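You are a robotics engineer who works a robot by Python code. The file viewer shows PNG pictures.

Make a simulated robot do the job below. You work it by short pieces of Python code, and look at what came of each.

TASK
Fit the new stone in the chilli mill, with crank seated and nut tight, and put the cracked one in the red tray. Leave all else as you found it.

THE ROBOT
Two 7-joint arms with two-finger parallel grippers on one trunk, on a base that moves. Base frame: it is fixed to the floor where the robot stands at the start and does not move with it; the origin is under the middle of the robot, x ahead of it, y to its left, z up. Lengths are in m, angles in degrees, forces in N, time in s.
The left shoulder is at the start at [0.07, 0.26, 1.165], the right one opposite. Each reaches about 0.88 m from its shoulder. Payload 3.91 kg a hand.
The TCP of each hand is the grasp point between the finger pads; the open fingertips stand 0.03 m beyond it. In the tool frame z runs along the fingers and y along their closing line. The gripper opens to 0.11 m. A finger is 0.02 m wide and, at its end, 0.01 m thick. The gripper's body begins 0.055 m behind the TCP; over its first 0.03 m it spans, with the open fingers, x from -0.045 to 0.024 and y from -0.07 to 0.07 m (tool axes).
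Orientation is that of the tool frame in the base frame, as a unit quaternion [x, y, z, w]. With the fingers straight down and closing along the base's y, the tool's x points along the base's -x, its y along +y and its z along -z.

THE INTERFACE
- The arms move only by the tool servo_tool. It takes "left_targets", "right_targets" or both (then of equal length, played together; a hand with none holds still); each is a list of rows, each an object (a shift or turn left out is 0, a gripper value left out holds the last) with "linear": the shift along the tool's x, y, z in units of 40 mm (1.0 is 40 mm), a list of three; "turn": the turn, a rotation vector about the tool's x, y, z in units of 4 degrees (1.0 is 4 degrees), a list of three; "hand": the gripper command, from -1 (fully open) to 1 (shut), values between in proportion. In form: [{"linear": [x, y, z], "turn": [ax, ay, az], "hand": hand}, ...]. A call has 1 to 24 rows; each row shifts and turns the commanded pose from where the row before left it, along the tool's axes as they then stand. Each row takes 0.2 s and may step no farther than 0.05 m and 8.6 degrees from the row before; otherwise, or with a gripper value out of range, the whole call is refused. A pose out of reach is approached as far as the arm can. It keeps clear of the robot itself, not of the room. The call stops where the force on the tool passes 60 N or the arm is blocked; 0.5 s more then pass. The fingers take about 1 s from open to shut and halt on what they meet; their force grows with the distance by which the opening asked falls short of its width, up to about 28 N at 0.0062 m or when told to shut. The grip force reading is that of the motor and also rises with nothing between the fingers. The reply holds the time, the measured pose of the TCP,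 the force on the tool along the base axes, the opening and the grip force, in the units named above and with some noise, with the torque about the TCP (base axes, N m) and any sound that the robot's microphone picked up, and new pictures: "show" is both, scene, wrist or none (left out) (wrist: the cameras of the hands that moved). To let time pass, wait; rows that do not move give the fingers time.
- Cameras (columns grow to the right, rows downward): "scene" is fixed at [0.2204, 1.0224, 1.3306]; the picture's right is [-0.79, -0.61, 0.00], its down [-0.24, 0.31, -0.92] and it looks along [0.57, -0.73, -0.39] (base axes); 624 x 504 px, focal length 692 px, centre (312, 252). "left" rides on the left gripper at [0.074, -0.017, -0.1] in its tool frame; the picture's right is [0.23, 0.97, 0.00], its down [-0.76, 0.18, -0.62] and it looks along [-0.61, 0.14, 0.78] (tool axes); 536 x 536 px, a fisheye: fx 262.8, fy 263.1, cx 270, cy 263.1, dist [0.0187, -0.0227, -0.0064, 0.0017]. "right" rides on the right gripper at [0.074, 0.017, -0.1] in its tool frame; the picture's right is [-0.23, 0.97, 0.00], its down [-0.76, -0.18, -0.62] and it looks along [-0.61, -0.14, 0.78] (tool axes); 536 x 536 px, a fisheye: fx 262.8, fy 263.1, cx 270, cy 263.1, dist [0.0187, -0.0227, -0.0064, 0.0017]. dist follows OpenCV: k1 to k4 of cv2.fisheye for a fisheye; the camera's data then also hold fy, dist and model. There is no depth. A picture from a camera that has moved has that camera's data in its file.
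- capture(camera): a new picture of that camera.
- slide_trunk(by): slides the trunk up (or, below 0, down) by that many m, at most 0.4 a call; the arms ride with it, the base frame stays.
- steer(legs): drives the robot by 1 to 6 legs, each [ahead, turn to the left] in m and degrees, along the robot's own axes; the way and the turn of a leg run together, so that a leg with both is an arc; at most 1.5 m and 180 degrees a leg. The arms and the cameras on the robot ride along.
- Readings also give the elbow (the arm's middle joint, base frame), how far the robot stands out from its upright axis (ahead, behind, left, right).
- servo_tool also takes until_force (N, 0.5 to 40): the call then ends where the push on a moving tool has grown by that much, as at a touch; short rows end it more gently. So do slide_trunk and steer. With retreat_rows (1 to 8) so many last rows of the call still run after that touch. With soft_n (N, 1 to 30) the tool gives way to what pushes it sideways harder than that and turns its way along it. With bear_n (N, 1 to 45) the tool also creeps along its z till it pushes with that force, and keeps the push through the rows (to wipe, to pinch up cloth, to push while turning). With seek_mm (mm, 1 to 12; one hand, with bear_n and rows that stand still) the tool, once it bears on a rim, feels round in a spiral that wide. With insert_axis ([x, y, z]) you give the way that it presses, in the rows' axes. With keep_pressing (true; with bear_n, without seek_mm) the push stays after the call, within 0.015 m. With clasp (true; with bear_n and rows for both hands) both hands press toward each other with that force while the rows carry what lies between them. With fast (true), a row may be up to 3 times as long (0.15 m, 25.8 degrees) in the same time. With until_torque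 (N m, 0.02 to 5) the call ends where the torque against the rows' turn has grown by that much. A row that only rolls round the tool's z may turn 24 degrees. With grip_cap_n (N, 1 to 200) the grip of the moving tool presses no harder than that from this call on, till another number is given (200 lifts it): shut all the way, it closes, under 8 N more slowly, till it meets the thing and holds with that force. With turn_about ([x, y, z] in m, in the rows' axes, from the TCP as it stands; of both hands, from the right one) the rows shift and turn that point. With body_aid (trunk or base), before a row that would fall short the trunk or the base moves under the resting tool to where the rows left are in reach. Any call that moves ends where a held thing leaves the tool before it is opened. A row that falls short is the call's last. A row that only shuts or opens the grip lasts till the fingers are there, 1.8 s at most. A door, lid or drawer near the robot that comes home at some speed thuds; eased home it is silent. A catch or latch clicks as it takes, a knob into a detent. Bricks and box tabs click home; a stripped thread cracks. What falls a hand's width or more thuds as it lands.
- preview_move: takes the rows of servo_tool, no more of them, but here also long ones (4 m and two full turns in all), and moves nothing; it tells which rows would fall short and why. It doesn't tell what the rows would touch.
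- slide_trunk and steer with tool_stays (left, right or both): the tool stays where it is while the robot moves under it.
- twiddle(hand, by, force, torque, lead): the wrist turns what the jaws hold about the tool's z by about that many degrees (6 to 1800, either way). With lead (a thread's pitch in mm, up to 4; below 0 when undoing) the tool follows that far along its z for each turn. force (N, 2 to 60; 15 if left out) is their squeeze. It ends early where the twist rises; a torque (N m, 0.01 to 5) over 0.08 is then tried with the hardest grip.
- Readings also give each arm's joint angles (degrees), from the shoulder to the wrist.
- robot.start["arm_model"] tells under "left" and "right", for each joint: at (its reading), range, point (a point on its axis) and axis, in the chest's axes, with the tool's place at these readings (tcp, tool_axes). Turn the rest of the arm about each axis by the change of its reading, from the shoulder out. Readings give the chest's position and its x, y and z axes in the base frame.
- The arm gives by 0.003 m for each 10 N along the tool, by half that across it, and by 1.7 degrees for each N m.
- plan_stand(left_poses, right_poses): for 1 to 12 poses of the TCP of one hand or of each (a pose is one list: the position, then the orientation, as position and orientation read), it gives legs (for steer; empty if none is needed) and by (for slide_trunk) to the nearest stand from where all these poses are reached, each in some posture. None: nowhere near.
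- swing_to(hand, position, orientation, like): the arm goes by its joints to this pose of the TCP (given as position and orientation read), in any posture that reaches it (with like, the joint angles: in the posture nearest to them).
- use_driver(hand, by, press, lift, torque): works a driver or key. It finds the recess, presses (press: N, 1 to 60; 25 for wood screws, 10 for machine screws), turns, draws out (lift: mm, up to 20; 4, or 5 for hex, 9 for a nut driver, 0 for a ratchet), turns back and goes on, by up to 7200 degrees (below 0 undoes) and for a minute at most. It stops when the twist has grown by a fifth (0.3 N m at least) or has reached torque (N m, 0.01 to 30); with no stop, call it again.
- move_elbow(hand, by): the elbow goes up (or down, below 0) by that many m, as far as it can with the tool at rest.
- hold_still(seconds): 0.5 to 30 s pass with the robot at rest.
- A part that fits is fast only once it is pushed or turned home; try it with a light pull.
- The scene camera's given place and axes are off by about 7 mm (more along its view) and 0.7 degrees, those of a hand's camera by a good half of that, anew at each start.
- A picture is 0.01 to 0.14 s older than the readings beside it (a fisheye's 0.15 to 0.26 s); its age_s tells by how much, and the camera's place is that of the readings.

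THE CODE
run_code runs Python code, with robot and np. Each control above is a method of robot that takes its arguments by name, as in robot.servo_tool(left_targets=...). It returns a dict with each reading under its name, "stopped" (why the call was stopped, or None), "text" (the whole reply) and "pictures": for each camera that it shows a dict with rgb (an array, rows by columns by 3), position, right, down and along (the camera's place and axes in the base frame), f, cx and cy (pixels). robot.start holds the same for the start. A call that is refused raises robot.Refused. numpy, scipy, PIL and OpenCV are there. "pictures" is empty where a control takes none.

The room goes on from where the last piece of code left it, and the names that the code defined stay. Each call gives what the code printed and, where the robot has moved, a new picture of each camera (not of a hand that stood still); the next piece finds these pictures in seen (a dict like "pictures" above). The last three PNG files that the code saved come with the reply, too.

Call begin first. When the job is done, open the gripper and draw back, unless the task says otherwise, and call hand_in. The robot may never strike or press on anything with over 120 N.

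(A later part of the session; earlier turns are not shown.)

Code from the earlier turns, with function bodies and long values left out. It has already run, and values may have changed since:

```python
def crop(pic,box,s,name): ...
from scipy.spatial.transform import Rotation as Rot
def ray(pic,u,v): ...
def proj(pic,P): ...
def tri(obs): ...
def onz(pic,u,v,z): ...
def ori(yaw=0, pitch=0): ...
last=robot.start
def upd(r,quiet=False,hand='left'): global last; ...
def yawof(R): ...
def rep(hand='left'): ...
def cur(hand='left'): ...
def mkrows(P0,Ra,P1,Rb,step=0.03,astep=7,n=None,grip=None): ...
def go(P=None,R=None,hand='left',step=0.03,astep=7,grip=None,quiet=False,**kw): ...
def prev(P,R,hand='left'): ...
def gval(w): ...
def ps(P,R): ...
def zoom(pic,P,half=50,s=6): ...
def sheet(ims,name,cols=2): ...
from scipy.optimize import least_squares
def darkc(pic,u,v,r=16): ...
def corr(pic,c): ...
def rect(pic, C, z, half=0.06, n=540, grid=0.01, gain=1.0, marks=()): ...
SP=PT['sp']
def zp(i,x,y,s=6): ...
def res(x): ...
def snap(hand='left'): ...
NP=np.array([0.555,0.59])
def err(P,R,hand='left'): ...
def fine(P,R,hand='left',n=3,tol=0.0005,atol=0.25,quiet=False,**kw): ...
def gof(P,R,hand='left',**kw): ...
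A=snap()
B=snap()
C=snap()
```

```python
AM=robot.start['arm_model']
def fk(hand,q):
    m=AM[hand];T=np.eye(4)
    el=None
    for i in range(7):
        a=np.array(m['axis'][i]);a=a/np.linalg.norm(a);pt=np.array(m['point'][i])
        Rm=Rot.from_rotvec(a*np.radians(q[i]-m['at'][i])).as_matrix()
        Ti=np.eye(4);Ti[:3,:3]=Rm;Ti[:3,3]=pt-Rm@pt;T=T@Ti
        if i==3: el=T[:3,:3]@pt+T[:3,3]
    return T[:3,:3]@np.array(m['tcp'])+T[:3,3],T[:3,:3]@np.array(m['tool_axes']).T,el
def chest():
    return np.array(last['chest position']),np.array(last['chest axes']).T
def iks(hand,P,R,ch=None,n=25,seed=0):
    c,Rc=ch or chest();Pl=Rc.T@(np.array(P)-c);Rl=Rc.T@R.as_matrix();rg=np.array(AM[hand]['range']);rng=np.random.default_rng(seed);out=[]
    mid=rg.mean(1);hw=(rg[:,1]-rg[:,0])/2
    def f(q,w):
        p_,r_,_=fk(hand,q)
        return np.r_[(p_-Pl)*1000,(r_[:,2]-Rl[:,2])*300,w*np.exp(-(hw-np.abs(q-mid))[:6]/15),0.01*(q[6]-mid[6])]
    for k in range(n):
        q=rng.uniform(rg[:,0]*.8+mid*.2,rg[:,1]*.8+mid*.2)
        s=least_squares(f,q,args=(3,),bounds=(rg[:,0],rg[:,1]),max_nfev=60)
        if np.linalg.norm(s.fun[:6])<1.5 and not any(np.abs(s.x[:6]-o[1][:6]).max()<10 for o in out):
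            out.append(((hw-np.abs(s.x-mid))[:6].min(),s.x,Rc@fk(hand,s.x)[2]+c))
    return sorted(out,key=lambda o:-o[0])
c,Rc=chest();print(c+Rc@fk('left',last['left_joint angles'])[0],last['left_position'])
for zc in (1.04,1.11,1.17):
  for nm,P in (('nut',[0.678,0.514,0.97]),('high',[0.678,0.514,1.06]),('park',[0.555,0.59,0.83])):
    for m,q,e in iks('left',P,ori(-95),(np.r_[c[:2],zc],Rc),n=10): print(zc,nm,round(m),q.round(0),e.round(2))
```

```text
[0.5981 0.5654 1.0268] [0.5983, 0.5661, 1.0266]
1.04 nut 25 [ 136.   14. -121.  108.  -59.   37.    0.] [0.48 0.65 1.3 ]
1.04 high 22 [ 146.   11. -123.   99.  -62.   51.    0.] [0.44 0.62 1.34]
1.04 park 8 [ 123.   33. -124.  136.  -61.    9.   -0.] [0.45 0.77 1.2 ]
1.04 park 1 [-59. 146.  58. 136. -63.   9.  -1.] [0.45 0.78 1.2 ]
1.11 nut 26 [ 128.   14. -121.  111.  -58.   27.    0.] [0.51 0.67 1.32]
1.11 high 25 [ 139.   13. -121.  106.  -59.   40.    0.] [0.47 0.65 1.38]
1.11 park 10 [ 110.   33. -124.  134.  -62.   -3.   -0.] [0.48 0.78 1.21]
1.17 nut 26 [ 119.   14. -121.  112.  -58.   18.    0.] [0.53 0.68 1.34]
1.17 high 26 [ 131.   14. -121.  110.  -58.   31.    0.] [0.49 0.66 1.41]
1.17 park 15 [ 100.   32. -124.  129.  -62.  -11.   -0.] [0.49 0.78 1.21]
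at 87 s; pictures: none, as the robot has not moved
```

```python
class Short(Exception):pass
def go(P=None,R=None,hand='left',step=0.03,astep=7,grip=None,quiet=False,**kw):
    P0,Ra=cur(hand)
    if P is None:P=P0
    if R is None:R=Ra
    rows=mkrows(P0,Ra,P,R,step,astep,grip=grip)
    for i in range(0,len(rows),24):
        r=upd(robot.servo_tool(**{hand+'_targets':rows[i:i+24]},**kw),True)
        if 'out of reach' in r['text']: rep(hand);raise Short()
        if r['stopped']:break
    if not quiet or r['stopped']: rep(hand)
    return r
upd(robot.slide_trunk(by=0.17))
Pt=[0.58,0.62,1.18]
sols=iks('left',Pt,ori(-95),n=10);print([(round(m),q.round(0)) for m,q,e in sols])
q=sols[0][1].copy();q[6]=30
try:
    upd(robot.swing_to(hand='left',position=Pt,orientation=ori(-95).as_quat().tolist(),like=q.tolist()))
except robot.Refused as e: print('refused',e)
```

```text
t=89.6 stop=None pos=[0.5989 0.5663 1.1949] yaw=-43.2 z=[ 0.051  -0.0503 -0.9974] F=[0.2, -0.2, 0.4] M=[-0.01, -0.02, 0.01] w=0.0342 gf=0.0 q=[-47.5, 146.8, 84.5, 119.2, -83.8, 38.2, 113.3]
[(18, array([ 148.,   33., -126.,  121.,  -66.,   41.,    0.])), (2, array([-35., 145.,  61., 120., -72.,  40.,  -0.]))]
refused it found no way there; nothing moved
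at 90 s; pictures: scene, right, left
```

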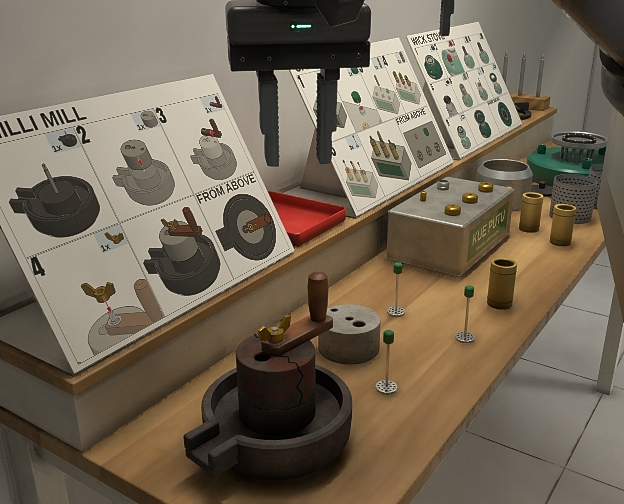

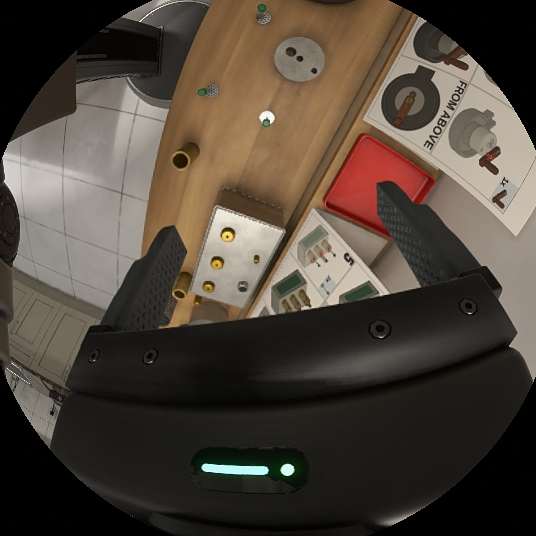

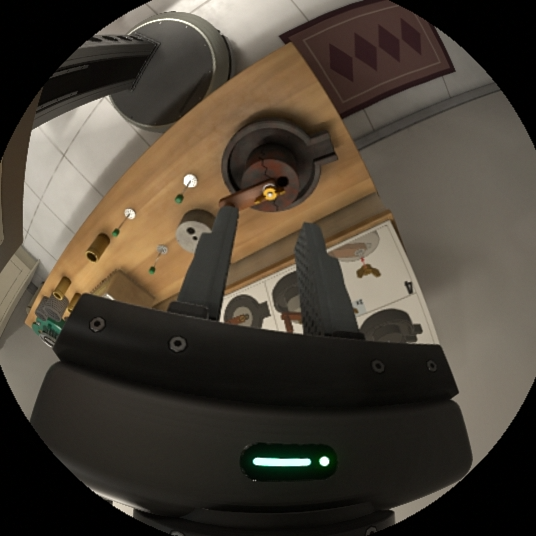

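```python
qa=np.array(last['left_joint angles']);qb=q.copy();c,Rc=chest()
for s in np.linspace(0,1,9):
    qq=qa+(qb-qa)*s;p_,r_,e_=fk('left',qq);print(round(s,2),qq.round(0),(c+Rc@p_).round(3),(Rc@r_)[:,2].round(2),(c+Rc@e_).round(2))
```

```text
0.0 [-48. 147.  84. 119. -84.  38. 113.] [0.597 0.566 1.196] [ 0.05 -0.05 -1.  ] [0.41 0.75 1.43]
0.12 [-23. 133.  58. 119. -82.  39. 103.] [0.541 0.697 1.24 ] [ 0.18  0.02 -0.98] [0.27 0.78 1.45]
0.25 [  1. 118.  32. 120. -79.  39.  92.] [0.469 0.775 1.232] [ 0.32 -0.08 -0.94] [0.15 0.81 1.4 ]
0.38 [ 26. 104.   6. 120. -77.  39.  82.] [0.445 0.792 1.181] [ 0.45 -0.28 -0.85] [0.1  0.83 1.3 ]
0.5 [ 50.  90. -21. 120. -75.  39.  72.] [0.483 0.755 1.136] [ 0.47 -0.52 -0.72] [0.14 0.86 1.22]
0.62 [ 75.  76. -47. 120. -73.  40.  61.] [0.542 0.681 1.125] [ 0.33 -0.67 -0.66] [0.23 0.87 1.2 ]
0.75 [ 99.  61. -73. 120. -71.  40.  51.] [0.578 0.608 1.133] [ 0.13 -0.65 -0.75] [0.32 0.87 1.25]
0.88 [124.  47. -99. 120. -69.  40.  40.] [0.588 0.58  1.145] [ 0.01 -0.4  -0.92] [0.37 0.82 1.36]
1.0 [ 148.   33. -126.  121.  -66.   41.   30.] [0.58 0.62 1.18] [-0.  0. -1.] [0.36 0.74 1.48]
at 90 s; pictures: none, as the robot has not moved
```

```python
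for s in (0.3,0.66,1.0):
    qq=qa+(qb-qa)*s;p_,r_,e_=fk('left',qq);c,Rc=chest()
    try:
        upd(robot.swing_to(hand='left',position=(c+Rc@p_).tolist(),orientation=Rot.from_matrix(Rc@r_).as_quat().tolist(),like=qq.tolist()))
    except robot.Refused as e: print('refused',s,e);break
    if last['stopped']:break
```

```text
t=92.1 stop=None pos=[0.4511 0.7901 1.2139] yaw=-24.6 z=[ 0.3799 -0.1499 -0.9128] F=[0.5, 0.4, 0.1] M=[0.01, 0.02, -0.02] w=0.0342 gf=0.0 q=[14.1, 115.3, 15.5, 120.0, -73.8, 39.7, 88.9]
t=95.0 stop=None pos=[0.5545 0.6601 1.1267] yaw=-79.2 z=[ 0.276  -0.6884 -0.6708] F=[-0.1, 0.1, -0.2] M=[-0.01, -0.02, 0.02] w=0.0342 gf=0.1 q=[78.0, 71.1, -50.1, 120.4, -73.5, 39.1, 58.0]
t=98.0 stop=None pos=[0.5806 0.6203 1.1841] yaw=-119.6 z=[-0.0062 -0.0013 -1.    ] F=[0.2, 0.3, 0.0] M=[-0.01, -0.03, 0.02] w=0.0342 gf=0.1 q=[146.8, 33.5, -122.9, 120.2, -69.2, 40.7, 29.5]
at 98 s; pictures: scene, left
```

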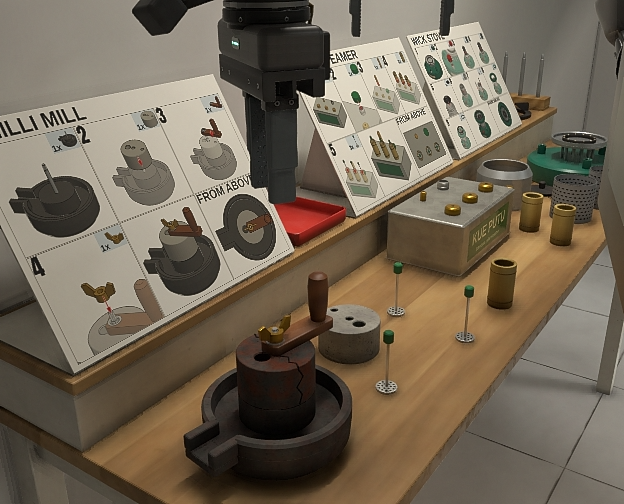

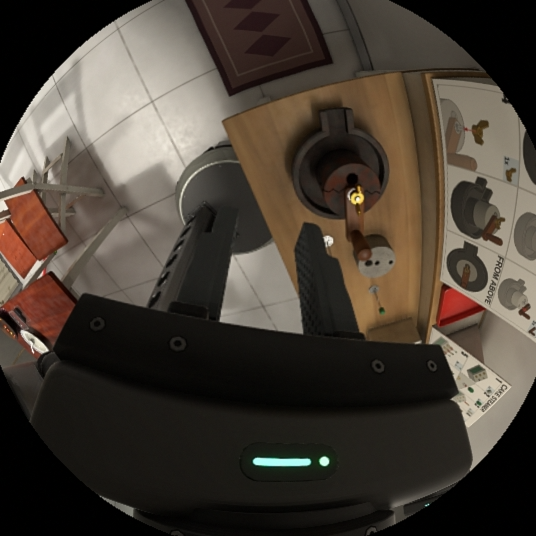

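```python
upd(robot.slide_trunk(by=-0.06),True);print(last['chest position'],last['right_position'])
gof([*SP[:2],1.05],ori(-95.5))
gof([*SP[:2],1.0],ori(-95.5));A=snap()
gof([*SP[:2],1.0],ori(-185.5));B=snap()
gof([*SP[:2],1.0],ori(-275.5));C=snap()
sheet([rect(v,SP,SP[2],0.035,gain=1.3) for v in (A,B,C)],'a.png')
```

```text
[0.2762, 0.2284, 1.1506] [0.7409, 0.1676, 1.2006]
t=102.8 stop=None pos=[0.6794 0.5151 1.0506] yaw=-95.1 z=[-0.0044 -0.004  -1.    ] F=[0.0, -0.9, 0.3] M=[-0.02, 0.0, 0.02] w=0.0342 gf=0.0 q=[130.3, 15.0, -117.2, 108.8, -62.5, 32.1, 65.7]
   | left joints allow a turn about the tool's z of: [240.0, -110.0]
t=105.2 stop=None pos=[0.6782 0.5134 0.9989] yaw=-95.5 z=[ 0.0069 -0.0046 -1.    ] F=[-0.4, -0.4, -0.1] M=[0.02, 0.03, 0.03] w=0.0342 gf=0.1 q=[125.3, 14.7, -119.3, 111.4, -59.4, 24.6, 67.7]
   | left joints allow a turn about the tool's z of: [240.0, -100.0]
t=110.3 stop=None pos=[0.6774 0.5139 0.9991] yaw=174.5 z=[ 0.0023  0.0059 -1.    ] F=[-0.1, -0.3, 0.1] M=[0.03, -0.01, -0.03] w=0.0342 gf=0.0 q=[130.0, 11.5, -127.2, 112.2, -50.6, 26.3, -19.9]
   | left joints allow a turn about the tool's z of: [150.0, -190.0]
t=115.6 stop=None pos=[0.6781 0.5138 1.0004] yaw=84.3 z=[-0.0043 -0.0012 -1.    ] F=[-0.1, 0.4, 0.8] M=[0.0, 0.02, 0.02] w=0.0342 gf=0.0 q=[129.1, 12.3, -125.8, 111.7, -52.1, 26.6, -110.8]
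   | left joints allow a turn about the tool's z of: [60.0, -280.0]
at 116 s; pictures: scene, right, left, a.png
```

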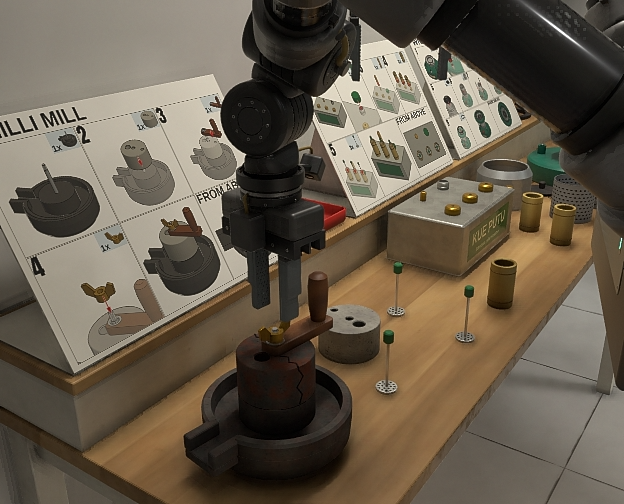

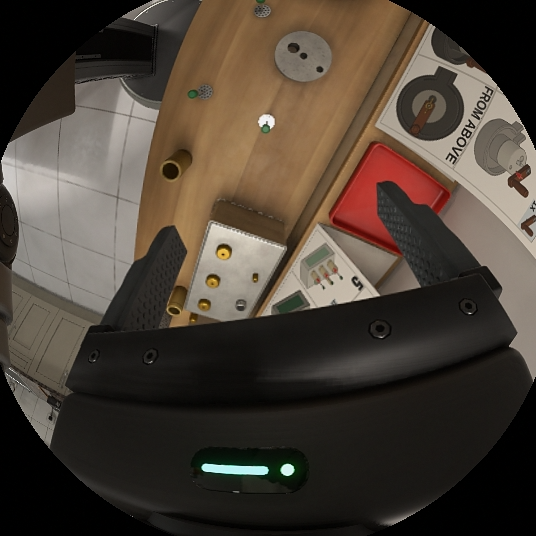

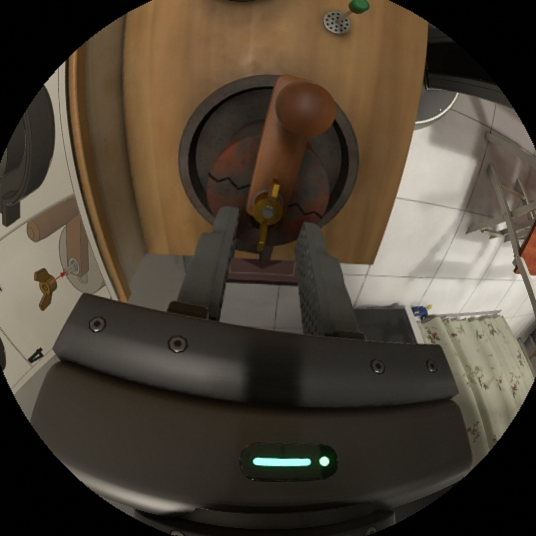

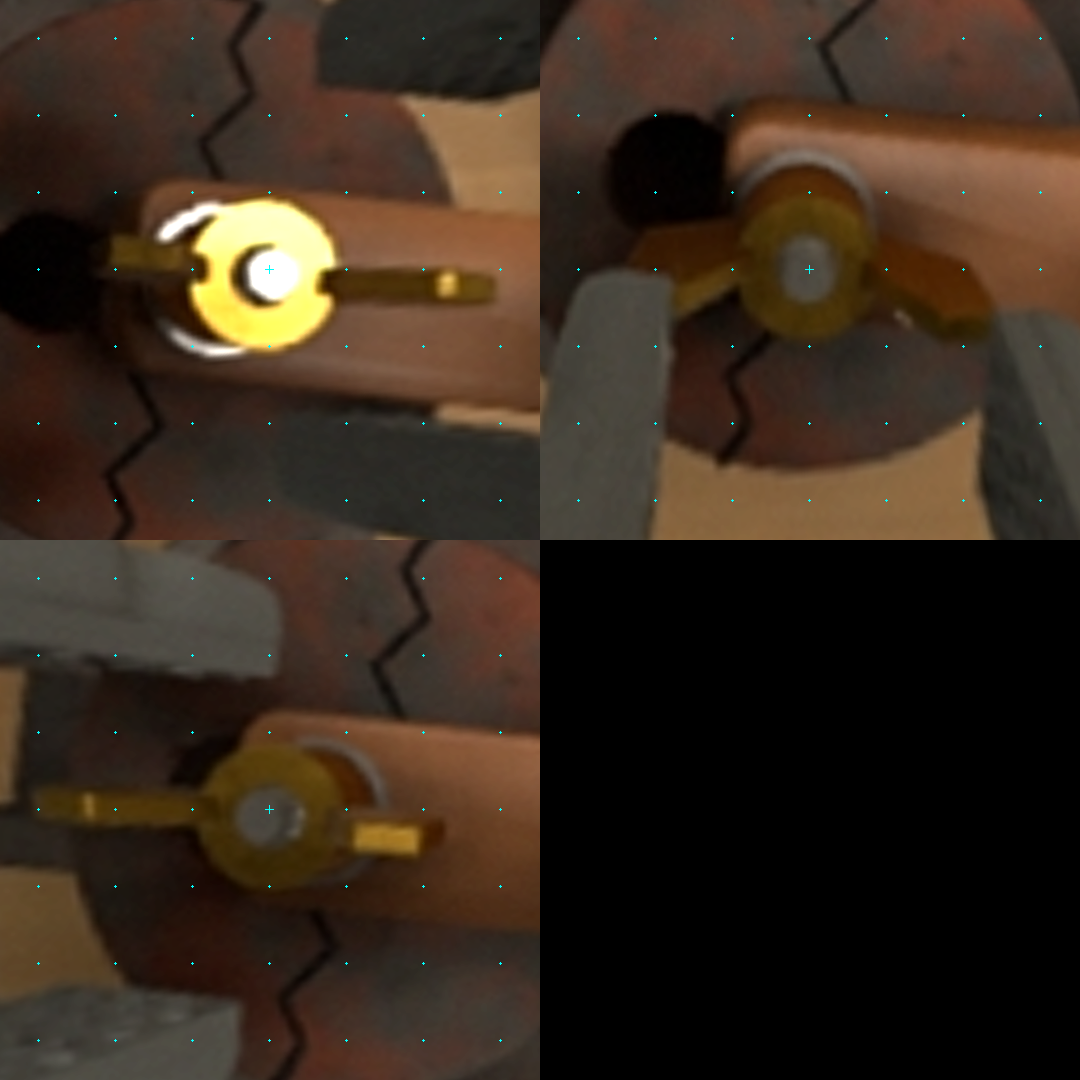

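```python
SPL=np.array([0.6777,0.5137])
cd=np.array([np.cos(np.radians(-95.8)),np.sin(np.radians(-95.8))])
def grip(w,hand='left',quiet=False,**kw):
    g=1.0 if w is None else gval(w)
    upd(robot.servo_tool(**{hand+'_targets':[{'hand':g}]},**kw),True)
    upd(robot.servo_tool(**{hand+'_targets':[{},{}]}),quiet,hand)
grip(0.002,quiet=True)
Pc=SPL+0.04*cd
gof([*Pc,1.0],ori(84.5))
gof([*Pc,0.975],ori(84.5),step=0.005,until_force=3)
go([*Pc,0.96],ori(84.5),step=0.001,until_force=2)
upd(robot.hold_still(seconds=0.6));zc_L=cur()[0][2]
go([*Pc,1.0],ori(84.5))
grip(0.032,quiet=True)
gof([*SPL,1.0],ori(84.5))
```

```text
t=120.0 stop=None pos=[0.6725 0.474  0.9998] yaw=84.8 z=[ 0.0001  0.0028 -1.    ] F=[0.0, 0.1, 0.1] M=[-0.03, 0.01, -0.02] w=0.0 gf=20.3 q=[128.6, 8.4, -122.1, 112.9, -52.4, 25.7, -104.3]
   | left joints allow a turn about the tool's z of: [70.0, -280.0]
t=123.0 stop=None pos=[0.674  0.4734 0.9761] yaw=84.9 z=[ 0.004  -0.0044 -1.    ] F=[-0.3, -0.8, 0.1] M=[0.0, -0.01, 0.04] w=0.0 gf=20.7 q=[125.7, 8.2, -122.7, 113.5, -51.8, 22.2, -103.8]
   | left joints allow a turn about the tool's z of: [70.0, -280.0]
t=126.7 stop=stopped in row 16 (left hand): the force on the tool changed by as much as was asked; the commanded pose now lies on the row's line, as far along as the tool got pos=[0.6728 0.4728 0.9642] yaw=84.4 z=[-0.0012  0.0043 -1.    ] F=[-0.5, 0.5, 0.1] M=[0.01, -0.01, -0.04] w=0.0 gf=20.3 q=[124.3, 7.6, -123.3, 113.3, -51.8, 20.9, -104.2]
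   | left joints allow a turn about the tool's z of: [70.0, -280.0]
   | stopped in row 16 (left hand): the force on the tool changed by as much as was asked; the commanded pose now lies on the row's line, as far along as the tool got
t=127.2 stop=None pos=[0.6728 0.4728 0.9642] yaw=84.4 z=[-0.0012  0.0043 -1.    ] F=[-0.2, -0.1, 0.0] M=[0.01, -0.01, 0.02] w=0.0 gf=20.7 q=[124.3, 7.6, -123.3, 113.4, -51.8, 20.9, -104.2]
t=128.0 stop=None pos=[0.6748 0.4754 1.0016] yaw=84.4 z=[ 0.0016  0.0042 -1.    ] F=[-0.4, 0.0, 0.5] M=[-0.01, 0.01, -0.02] w=0.0 gf=21.0 q=[128.3, 8.7, -121.4, 112.7, -53.3, 25.8, -105.1]
   | left joints allow a turn about the tool's z of: [70.0, -280.0]
t=131.8 stop=None pos=[0.6775 0.5129 1.001 ] yaw=84.4 z=[ 0.0016  0.0042 -1.    ] F=[1.3, 0.1, 0.2] M=[-0.01, 0.03, 0.04] w=0.0321 gf=0.2 q=[128.4, 12.6, -124.1, 111.7, -54.1, 26.1, -110.9]
   | left joints allow a turn about the tool's z of: [60.0, -280.0]
at 132 s; pictures: scene
```

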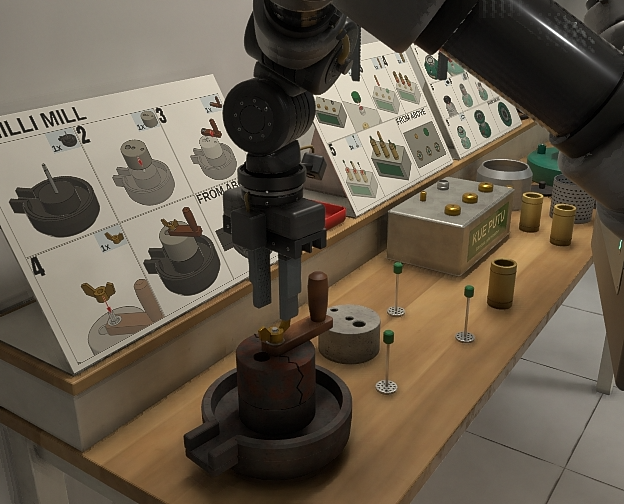

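```python
gof([*SPL,0.9685],ori(84.5),step=0.005,until_force=4)
grip(None)
G0=snap()
def roll(deg,hand='left',per=4,lead=0,quiet=False,**kw):
    # deg>0: anticlockwise seen from above; lead m per turn (up when anticlockwise)
    n=int(np.ceil(abs(deg)/per));rows=[{'turn':[0,0,-deg/n/4],'linear':[0,0,-lead*deg/360/n/0.04]}]*n
    for i in range(0,n,24):
        r=upd(robot.servo_tool(**{hand+'_targets':rows[i:i+24]},**kw),True)
        if 'out of reach' in r['text']: rep(hand);raise Short()
        if r['stopped']:break
    if not quiet or r['stopped']: rep(hand)
    return r
for i in range(8):
    r=roll(3,per=1.5,until_torque=0.8,quiet=True)
    print(round(yawof(cur()[1]),1),last['left_moment'],last['left_ft_force'],last['left_grip_width'])
    if r['stopped']:break
G1=snap()
sheet([rect(v,SPL,0.948,0.05,gain=1.5) for v in (G0,G1)],'a.png')
```

```text
t=135.2 stop=None pos=[0.6774 0.5148 0.968 ] yaw=84.6 z=[ 0.004  -0.0044 -1.    ] F=[-0.2, 0.3, -0.9] M=[0.0, -0.02, 0.01] w=0.0321 gf=0.1 q=[124.9, 12.3, -125.8, 112.3, -52.3, 21.6, -110.4]
   | left joints allow a turn about the tool's z of: [60.0, -280.0]
t=136.8 stop=None pos=[0.677  0.5142 0.9679] yaw=84.5 z=[ 0.004  -0.0044 -1.    ] F=[0.0, -1.3, -0.2] M=[0.0, 0.05, -0.01] w=0.018 gf=28.0 q=[124.9, 12.3, -125.8, 112.4, -52.2, 21.6, -110.3]
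   | left joints allow a turn about the tool's z of: [60.0, -280.0]
87.0 [-0.02, 0.04, -0.08] [-0.6, 0.2, 0.6] 0.018
90.1 [0.0, 0.01, -0.06] [1.3, 0.3, -3.1] 0.0179
93.1 [0.01, 0.05, -0.06] [-1.5, -0.1, -0.6] 0.0176
96.0 [0.02, -0.03, 0.02] [1.5, 0.9, -0.6] 0.0175
99.5 [0.01, 0.05, 0.09] [-0.6, 0.3, -0.6] 0.0174
102.2 [0.01, 0.01, 0.04] [-0.9, 0.3, 0.3] 0.0169
105.3 [0.0, 0.02, -0.03] [-0.7, -0.2, 0.1] 0.0166
107.8 [-0.02, -0.06, -0.16] [1.9, 0.3, 0.4] 0.0166
at 143 s; pictures: scene, left, a.png
```

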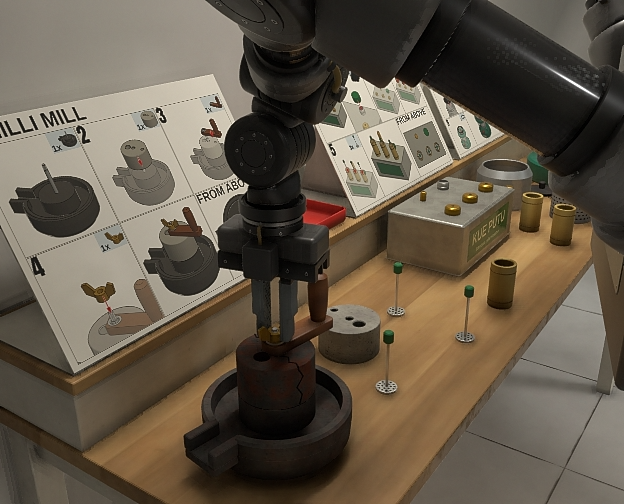

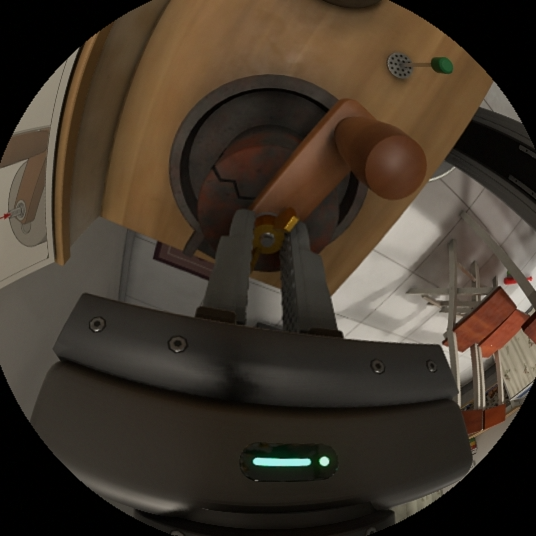

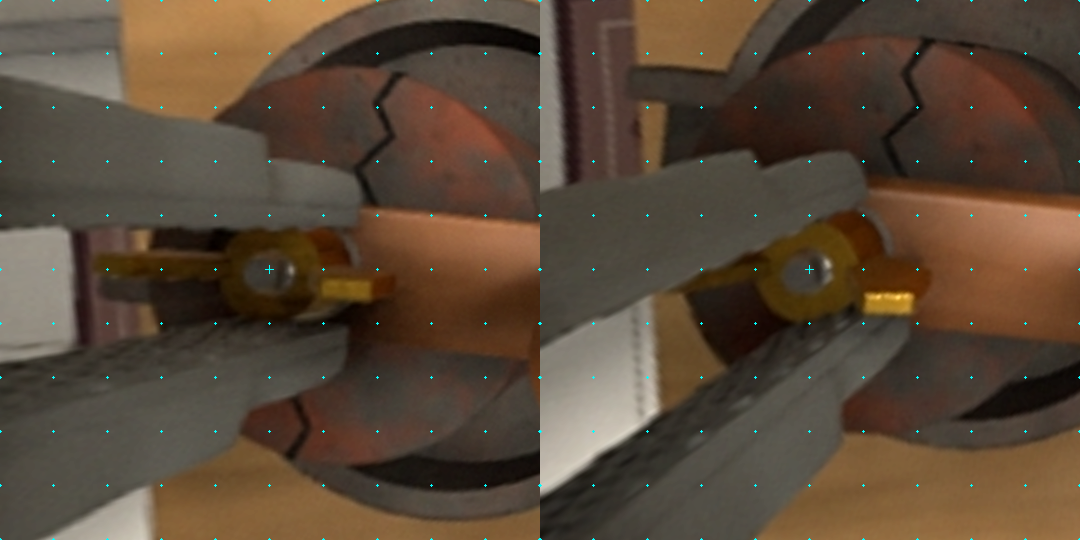

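```python
for i in range(10):
    r=roll(3,per=1.5,until_torque=0.8,quiet=True)
    print(round(yawof(cur()[1]),1),last['left_moment'],last['left_ft_force'],last['left_grip_width'])
    if r['stopped'] or abs(last['left_moment'][2])>0.9:break
G2=snap();rep()
sheet([rect(v,SPL,0.958,0.06,gain=1.5) for v in (G1,G2)],'a.png')
```

```text
110.5 [0.02, -0.03, -0.27] [3.1, 0.3, 0.2] 0.0167
113.7 [-0.02, -0.01, -0.27] [2.0, -0.6, 0.1] 0.0171
116.6 [0.02, -0.03, -0.29] [2.1, 1.7, 0.1] 0.0174
119.7 [0.04, -0.02, -0.3] [2.0, 1.6, -0.3] 0.0174
122.8 [0.11, -0.09, -0.27] [1.3, 1.4, 0.5] 0.0175
125.9 [0.03, -0.03, -0.23] [1.6, 2.1, -0.7] 0.0175
128.7 [0.0, 0.0, -0.21] [2.0, 2.2, 0.5] 0.0175
131.7 [0.04, -0.04, -0.18] [1.7, 1.9, -0.3] 0.0175
134.8 [0.0, -0.04, -0.14] [1.6, 1.7, 0.0] 0.0175
138.1 [0.0, -0.02, -0.12] [3.5, 2.8, -0.3] 0.0175
t=149.7 stop=None pos=[0.6785 0.513  0.9697] yaw=138.1 z=[ 0.0108  0.0002 -0.9999] F=[3.1, 3.5, 0.1] M=[0.0, -0.01, -0.08] w=0.0175 gf=28.0 q=[122.2, 13.9, -120.9, 112.3, -57.8, 20.2, -57.5]
at 150 s; pictures: scene, left, a.png
```

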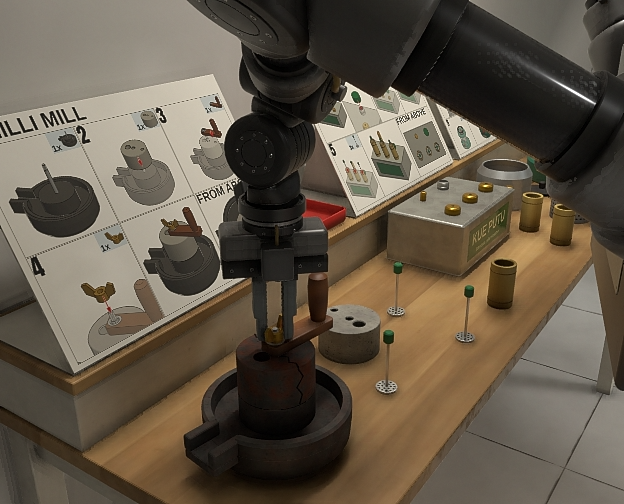

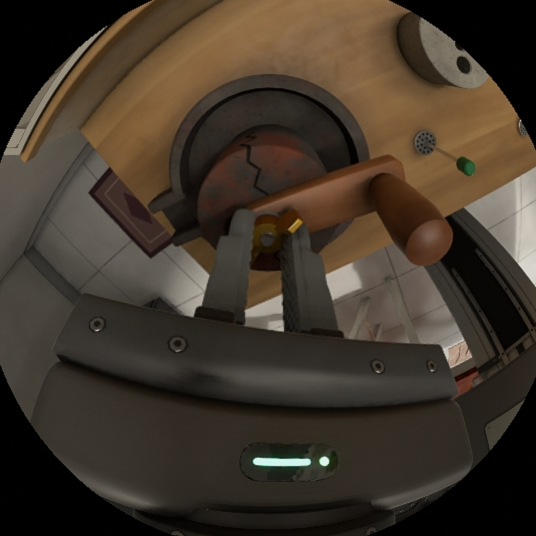

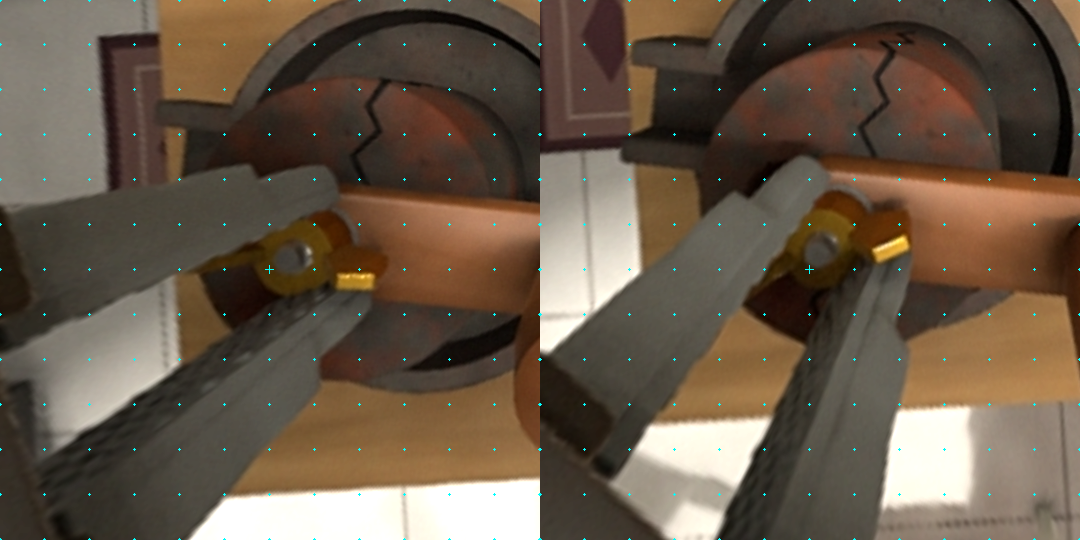

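```python
def short(tag='',hand='left'):
    P,R=cur(hand);print(tag,f"t={last['t']}",P,'yaw %.1f'%yawof(R),R.apply([0,0,1])[:2],'F',last[hand+'_ft_force'],'M',last[hand+'_moment'],'w',last[hand+'_grip_width'],'q7',last[hand+'_joint angles'][6],[l for l in last['text'].split('\n') if 'sound' in l or 'heard' in l or 'click' in l or 'thud' in l])
def still(s=0.6): return upd(robot.hold_still(seconds=s),True)
nut_turn=27.0   # degrees undone so far
r=roll(126,per=6,lead=0.00125,until_torque=0.4,quiet=True);nut_turn+=126;still();short('end')
log=[snap()]
zg=0.9685
def stroke(lead=0.00125):
    global nut_turn
    y=yawof(cur()[1])
    grip(0.057,quiet=True)
    roll(-180,per=15,quiet=True)
    fine([*SPL,zg+lead*nut_turn/360],ori(84.5),quiet=True,n=2)
    grip(None,quiet=True);short('  gripped')
    r=roll(180,per=8,lead=lead,until_torque=0.4,quiet=True);nut_turn+=180;still();short('end %d'%nut_turn)
    log.append(snap());return r
for i in range(3):
    if stroke()['stopped']:break
sheet([zoom(v,[*SPL,0.95],45,6)[0] for v in log],'a.png')
```

```text
end t=154.8 [0.6774 0.5151 0.9697] yaw -95.6 [0.01   0.0009] F [1.4, 6.1, 1.0] M [0.13, 0.07, 0.0] w 0.0168 q7 66.4 []
  gripped t=163.3 [0.678  0.5135 0.9694] yaw 84.8 [-0.0013  0.0015] F [1.0, 0.6, 1.5] M [0.03, -0.02, 0.01] w 0.0168 q7 -110.3 []
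end 333 t=168.9 [0.6781 0.5148 0.9694] yaw -95.4 [0.0035 0.014 ] F [1.3, 3.9, 1.9] M [0.1, -0.01, -0.04] w 0.0168 q7 66.5 []
  gripped t=176.8 [0.6773 0.5135 0.9682] yaw 84.3 [0.0016 0.0042] F [-0.1, 0.0, 0.6] M [0.01, 0.02, -0.03] w 0.017 q7 -110.9 []
end 513 t=182.4 [0.6773 0.5146 0.9698] yaw -95.4 [0.0046 0.0069] F [2.9, 4.7, 1.6] M [0.09, -0.04, -0.02] w 0.017 q7 66.3 []
  gripped t=190.8 [0.6782 0.5133 0.9693] yaw 84.9 [0.0015 0.0013] F [-1.9, 0.4, 0.2] M [0.03, 0.05, -0.02] w 0.0169 q7 -110.6 []
end 693 t=196.4 [0.6778 0.5156 0.9714] yaw -94.6 [0.0043 0.0012] F [-0.9, 3.7, 1.1] M [0.16, -0.05, 0.0] w 0.0169 q7 66.5 []
at 197 s; pictures: scene, left, a.png
```

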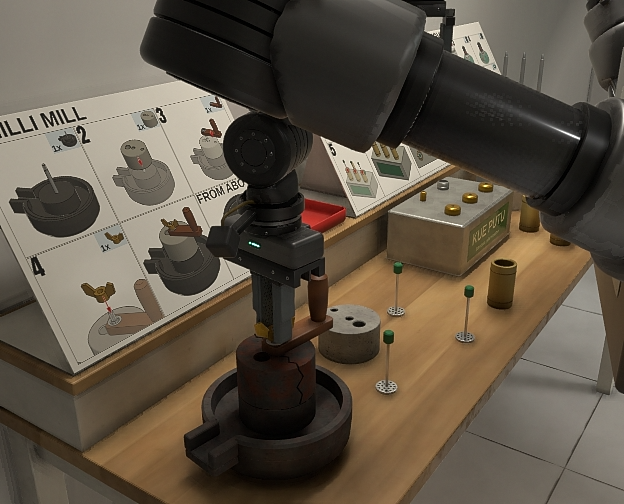

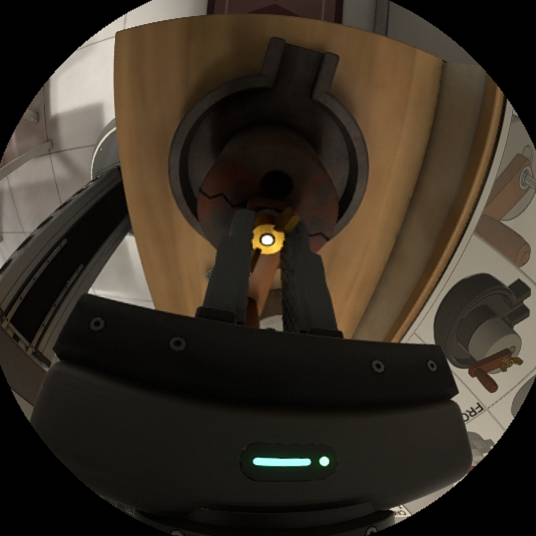

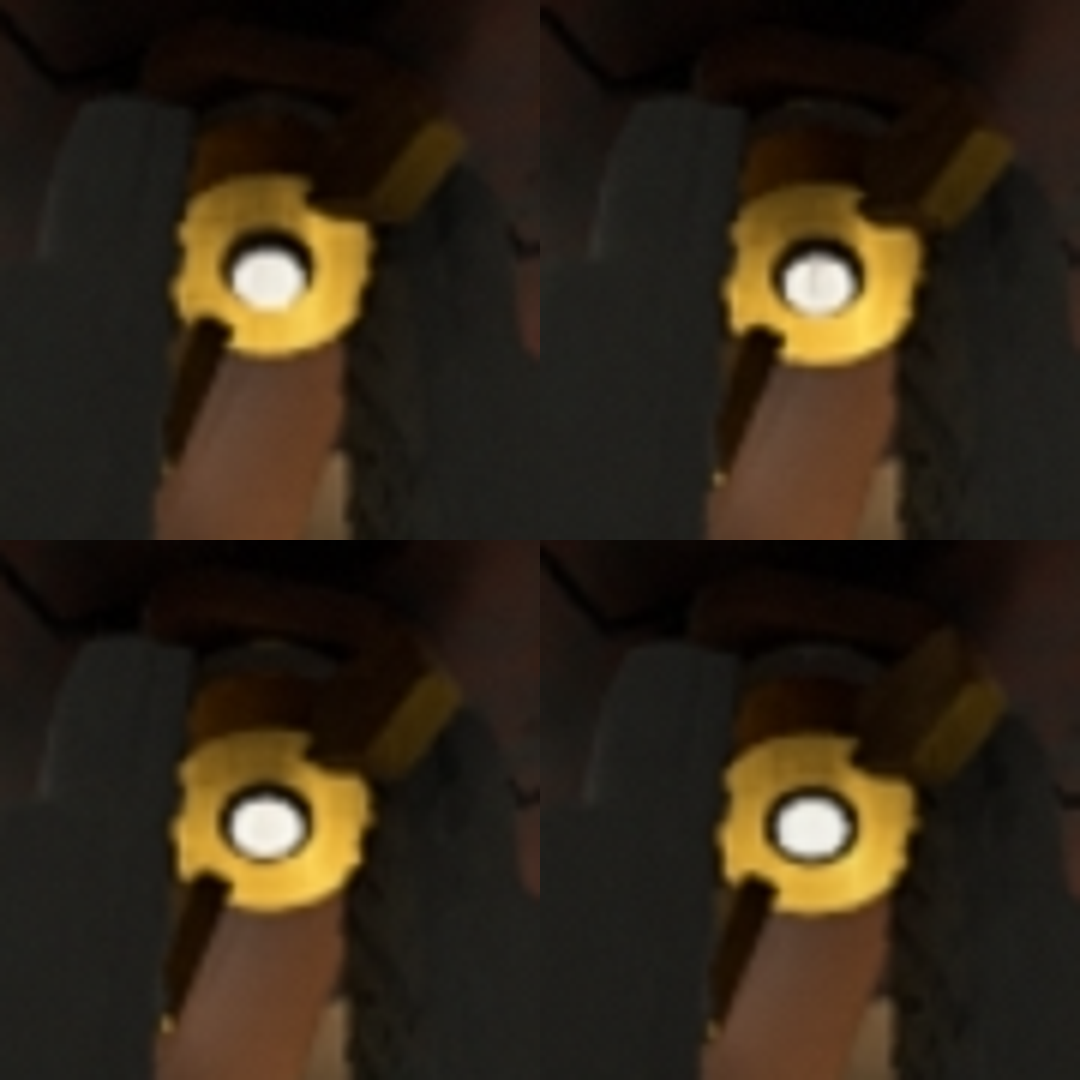

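```python
SPL=np.array([0.6779,0.5143])
def pull():
    z0=cur()[0][2]
    r=upd(robot.servo_tool(left_targets=[{'linear':[0,0,-0.0007/0.04]}]*6,until_force=3.5),True)
    short('   pull dz=%.4f %s'%(cur()[0][2]-z0,'held' if r['stopped'] else 'FREE?'))
    return bool(r['stopped'])
log=[]
for i in range(4):
    if not pull():break
    if stroke()['stopped']:break
log.append(snap())
sheet([zoom(v,[*SPL,0.95],45,6)[0] for v in log[-4:]],'a.png')
```

```text
pull dz=0.0000 held t=198.3 [0.6778 0.5155 0.9714] yaw -94.5 [0.0058 0.0026] F [-0.5, 2.0, 1.1] M [0.06, -0.01, 0.0] w 0.0169 q7 66.9 []
  gripped t=204.9 [0.6773 0.5142 0.969 ] yaw 84.3 [0.0001 0.0028] F [-0.4, 1.0, 1.7] M [0.0, -0.02, -0.02] w 0.0168 q7 -111.4 []
end 873 t=210.5 [0.6781 0.5136 0.9717] yaw -95.7 [-0.0016 -0.0042] F [-1.1, 0.8, 0.8] M [0.0, 0.0, -0.01] w 0.0168 q7 65.4 []
   pull dz=0.0000 held t=212.2 [0.6781 0.5136 0.9717] yaw -95.7 [-0.0016 -0.0042] F [-2.3, -0.3, 0.6] M [-0.01, 0.04, 0.0] w 0.0168 q7 65.6 []
  gripped t=218.9 [0.6775 0.5144 0.9718] yaw 85.1 [0.0045 0.0069] F [0.7, -0.5, 1.0] M [0.03, 0.02, 0.01] w 0.0168 q7 -110.6 []
end 1053 t=224.6 [0.6781 0.5133 0.9733] yaw -95.3 [-0.0039  0.0073] F [-0.3, -0.2, 0.0] M [-0.02, -0.01, 0.0] w 0.0168 q7 66.6 []
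   pull dz=0.0000 held t=226.5 [0.6781 0.5133 0.9733] yaw -95.3 [-0.004   0.0044] F [-0.7, 0.0, -0.7] M [-0.01, 0.03, 0.0] w 0.0168 q7 66.5 []
  gripped t=233.2 [0.6775 0.5133 0.9715] yaw 84.4 [-0.0019 -0.0098] F [1.3, -0.6, 0.9] M [0.01, 0.02, -0.01] w 0.0167 q7 -110.6 []
end 1233 t=238.8 [0.6784 0.5153 0.9712] yaw -95.4 [ 0.0012 -0.0043] F [1.7, 4.7, 1.8] M [0.12, -0.16, -0.03] w 0.0167 q7 66.1 []
   pull dz=0.0000 held t=240.8 [0.6784 0.5152 0.9712] yaw -95.4 [ 0.0012 -0.0043] F [2.2, 0.4, 0.9] M [0.01, -0.01, -0.04] w 0.0167 q7 66.2 []
  gripped t=247.5 [0.6782 0.5143 0.9739] yaw 84.5 [-0.0039  0.0073] F [-3.8, -0.5, 0.0] M [0.02, 0.1, 0.01] w 0.0169 q7 -110.8 []
end 1413 t=253.1 [0.6786 0.5139 0.9738] yaw -95.4 [-0.0066  0.0102] F [-3.8, 3.1, -0.1] M [0.08, 0.12, -0.02] w 0.0169 q7 65.8 []
at 254 s; pictures: scene, left, a.png
```

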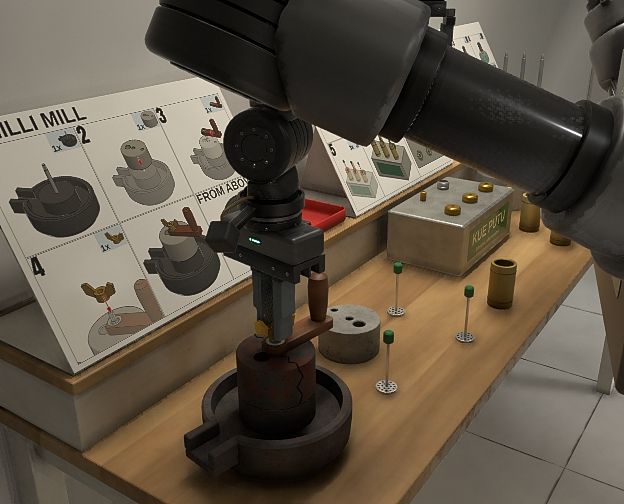

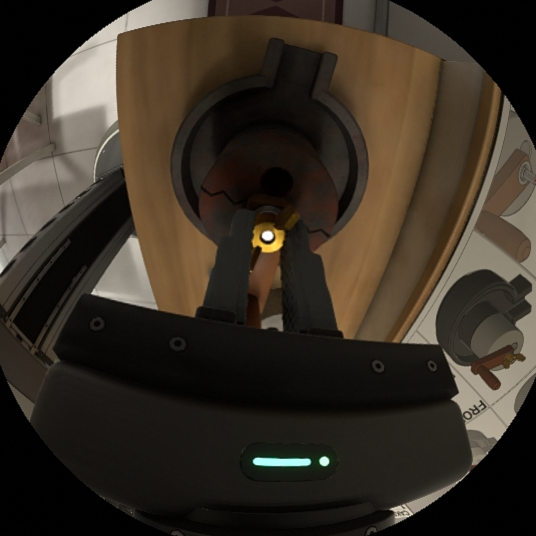

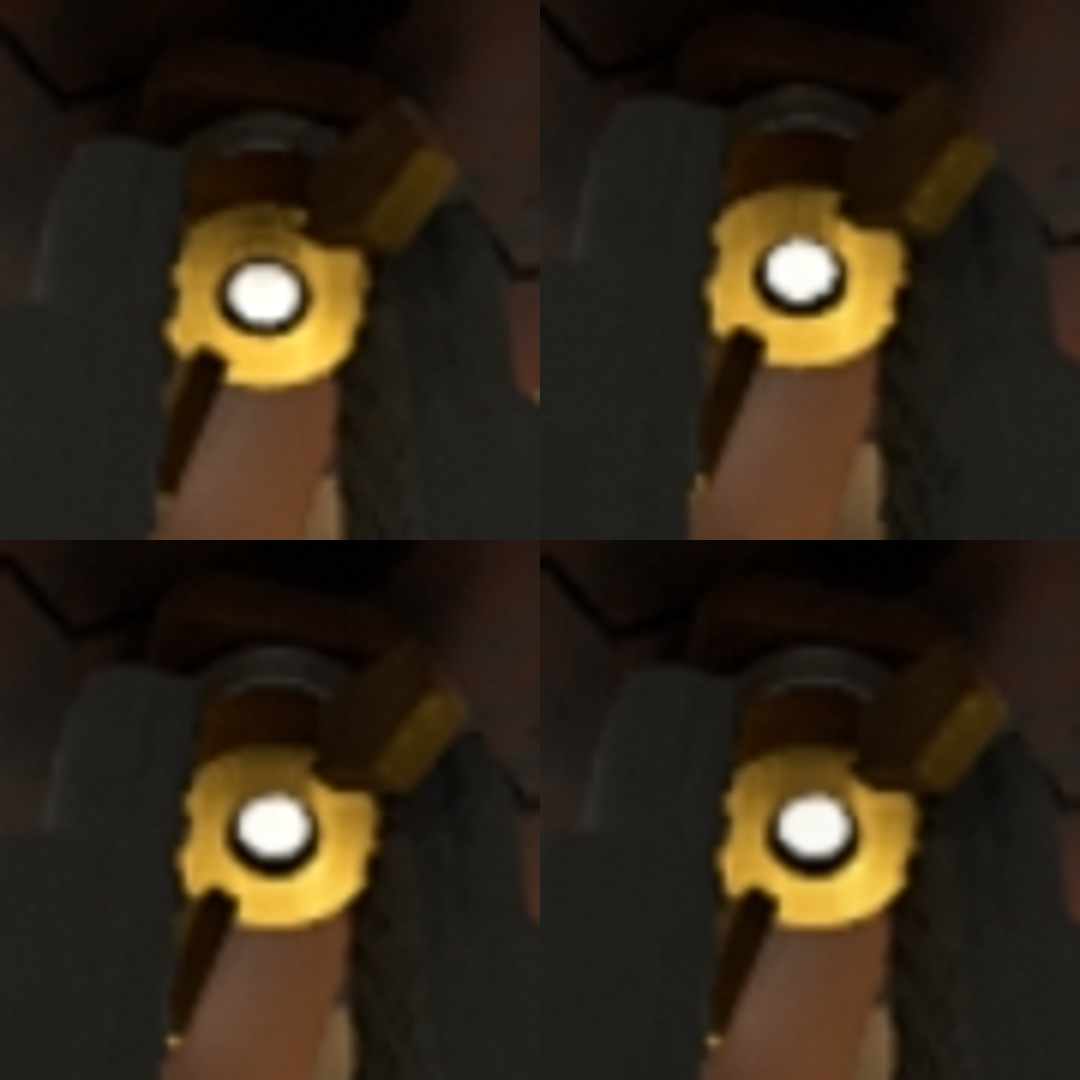

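```python
log=[];free=False
for i in range(8):
    if not pull():free=True;break
    if stroke()['stopped']:break
log.append(snap())
sheet([zoom(v,[*SPL,0.955],45,6)[0] for v in log[-4:]],'a.png')
```

```text
pull dz=0.0000 held t=255.5 [0.6787 0.5139 0.9738] yaw -95.4 [-0.0066  0.0102] F [-3.1, 0.9, 0.4] M [0.01, 0.03, -0.01] w 0.0169 q7 65.9 []
  gripped t=261.8 [0.6779 0.5153 0.973 ] yaw 84.7 [-0.0031 -0.0055] F [-1.5, 0.7, 1.1] M [0.0, 0.02, -0.02] w 0.0168 q7 -111.0 []
end 1593 t=267.4 [0.6785 0.5142 0.9739] yaw -95.1 [-0.0013  0.0015] F [-1.8, 2.3, 0.4] M [0.06, 0.08, -0.01] w 0.0168 q7 65.9 []
   pull dz=0.0021 FREE? t=269.3 [0.6787 0.5152 0.976 ] yaw -95.4 [-0.0001 -0.0028] F [-0.8, 0.0, -0.6] M [0.0, 0.01, 0.03] w 0.0168 q7 65.5 []
at 270 s; pictures: scene, left, a.png
```

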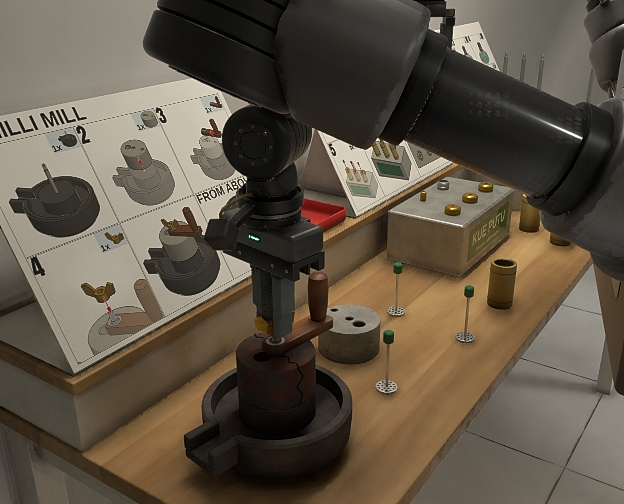

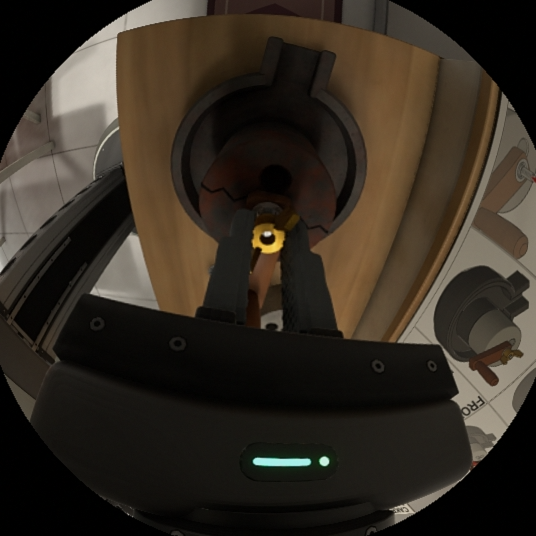

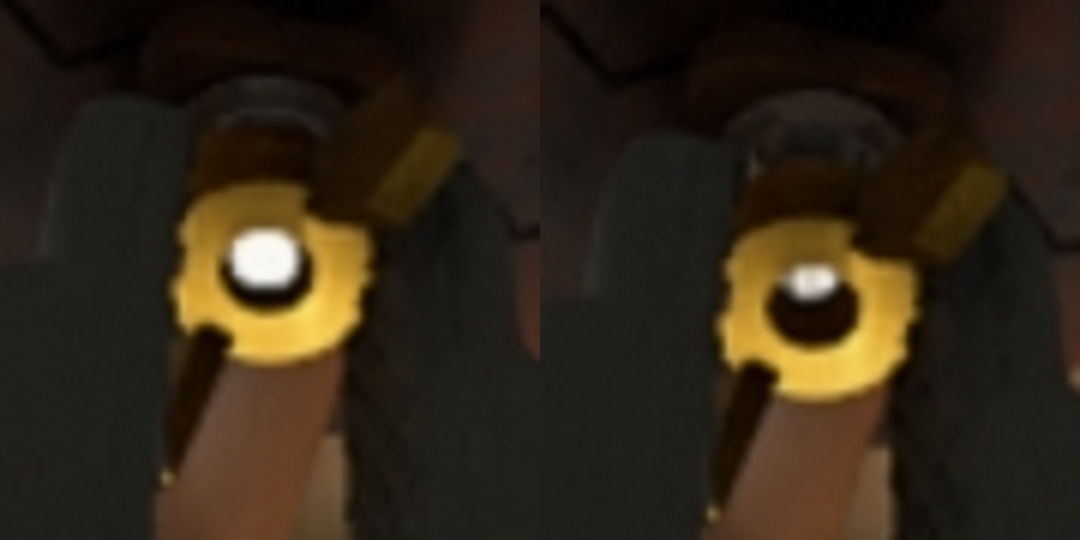

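```python
P,R=cur()
go([0.6784,0.5148,0.995],ori(-95.4),step=0.002,until_force=5)
go([0.6784,0.5148,1.02],ori(-95.4),step=0.01)
N0=snap()
go([0.62,0.56,1.04],ori(-95.4),step=0.015)
N1=snap()
prev([*NP,0.835],ori(-95.4))
sheet([zoom(N1,[*SPL,0.945],45,6)[0],zoom(N0,N0['tcp']-[0,0,0.025],45,6)[0]],'a.png')
```

```text
t=271.7 stop=stopped in row 7 (left hand): the force on the tool changed by as much as was asked; the commanded pose now lies on the row's line, as far along as the tool got pos=[0.6792 0.5137 0.9846] yaw=-95.8 z=[-0.0045 -0.004  -1.    ] F=[-0.2, 0.1, 0.9] M=[-0.01, 0.0, 0.01] w=0.0002 gf=14.7 q=[117.3, 17.0, -109.2, 110.1, -70.8, 21.1, 65.1]
   | left joints allow a turn about the tool's z of: [240.0, -100.0]
   | stopped in row 7 (left hand): the force on the tool changed by as much as was asked; the commanded pose now lies on the row's line, as far along as the tool got
t=273.0 stop=None pos=[0.6766 0.5149 1.0214] yaw=-95.2 z=[ 0.0016  0.0042 -1.    ] F=[0.8, -0.5, 0.4] M=[0.0, 0.02, 0.0] w=0.0002 gf=15.1 q=[122.8, 17.0, -109.8, 109.9, -70.3, 26.0, 65.4]
   | left joints allow a turn about the tool's z of: [240.0, -100.0]
t=274.9 stop=None pos=[0.6208 0.5593 1.0394] yaw=-95.4 z=[ 0.0083 -0.0032 -1.    ] F=[0.0, -0.2, -0.6] M=[0.02, -0.02, 0.01] w=0.0002 gf=14.6 q=[127.4, 27.8, -109.5, 121.8, -71.0, 26.8, 66.4]
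   | left joints allow a turn about the tool's z of: [240.0, -100.0]
every row is in reach
at 275 s; pictures: scene, left, a.png
```

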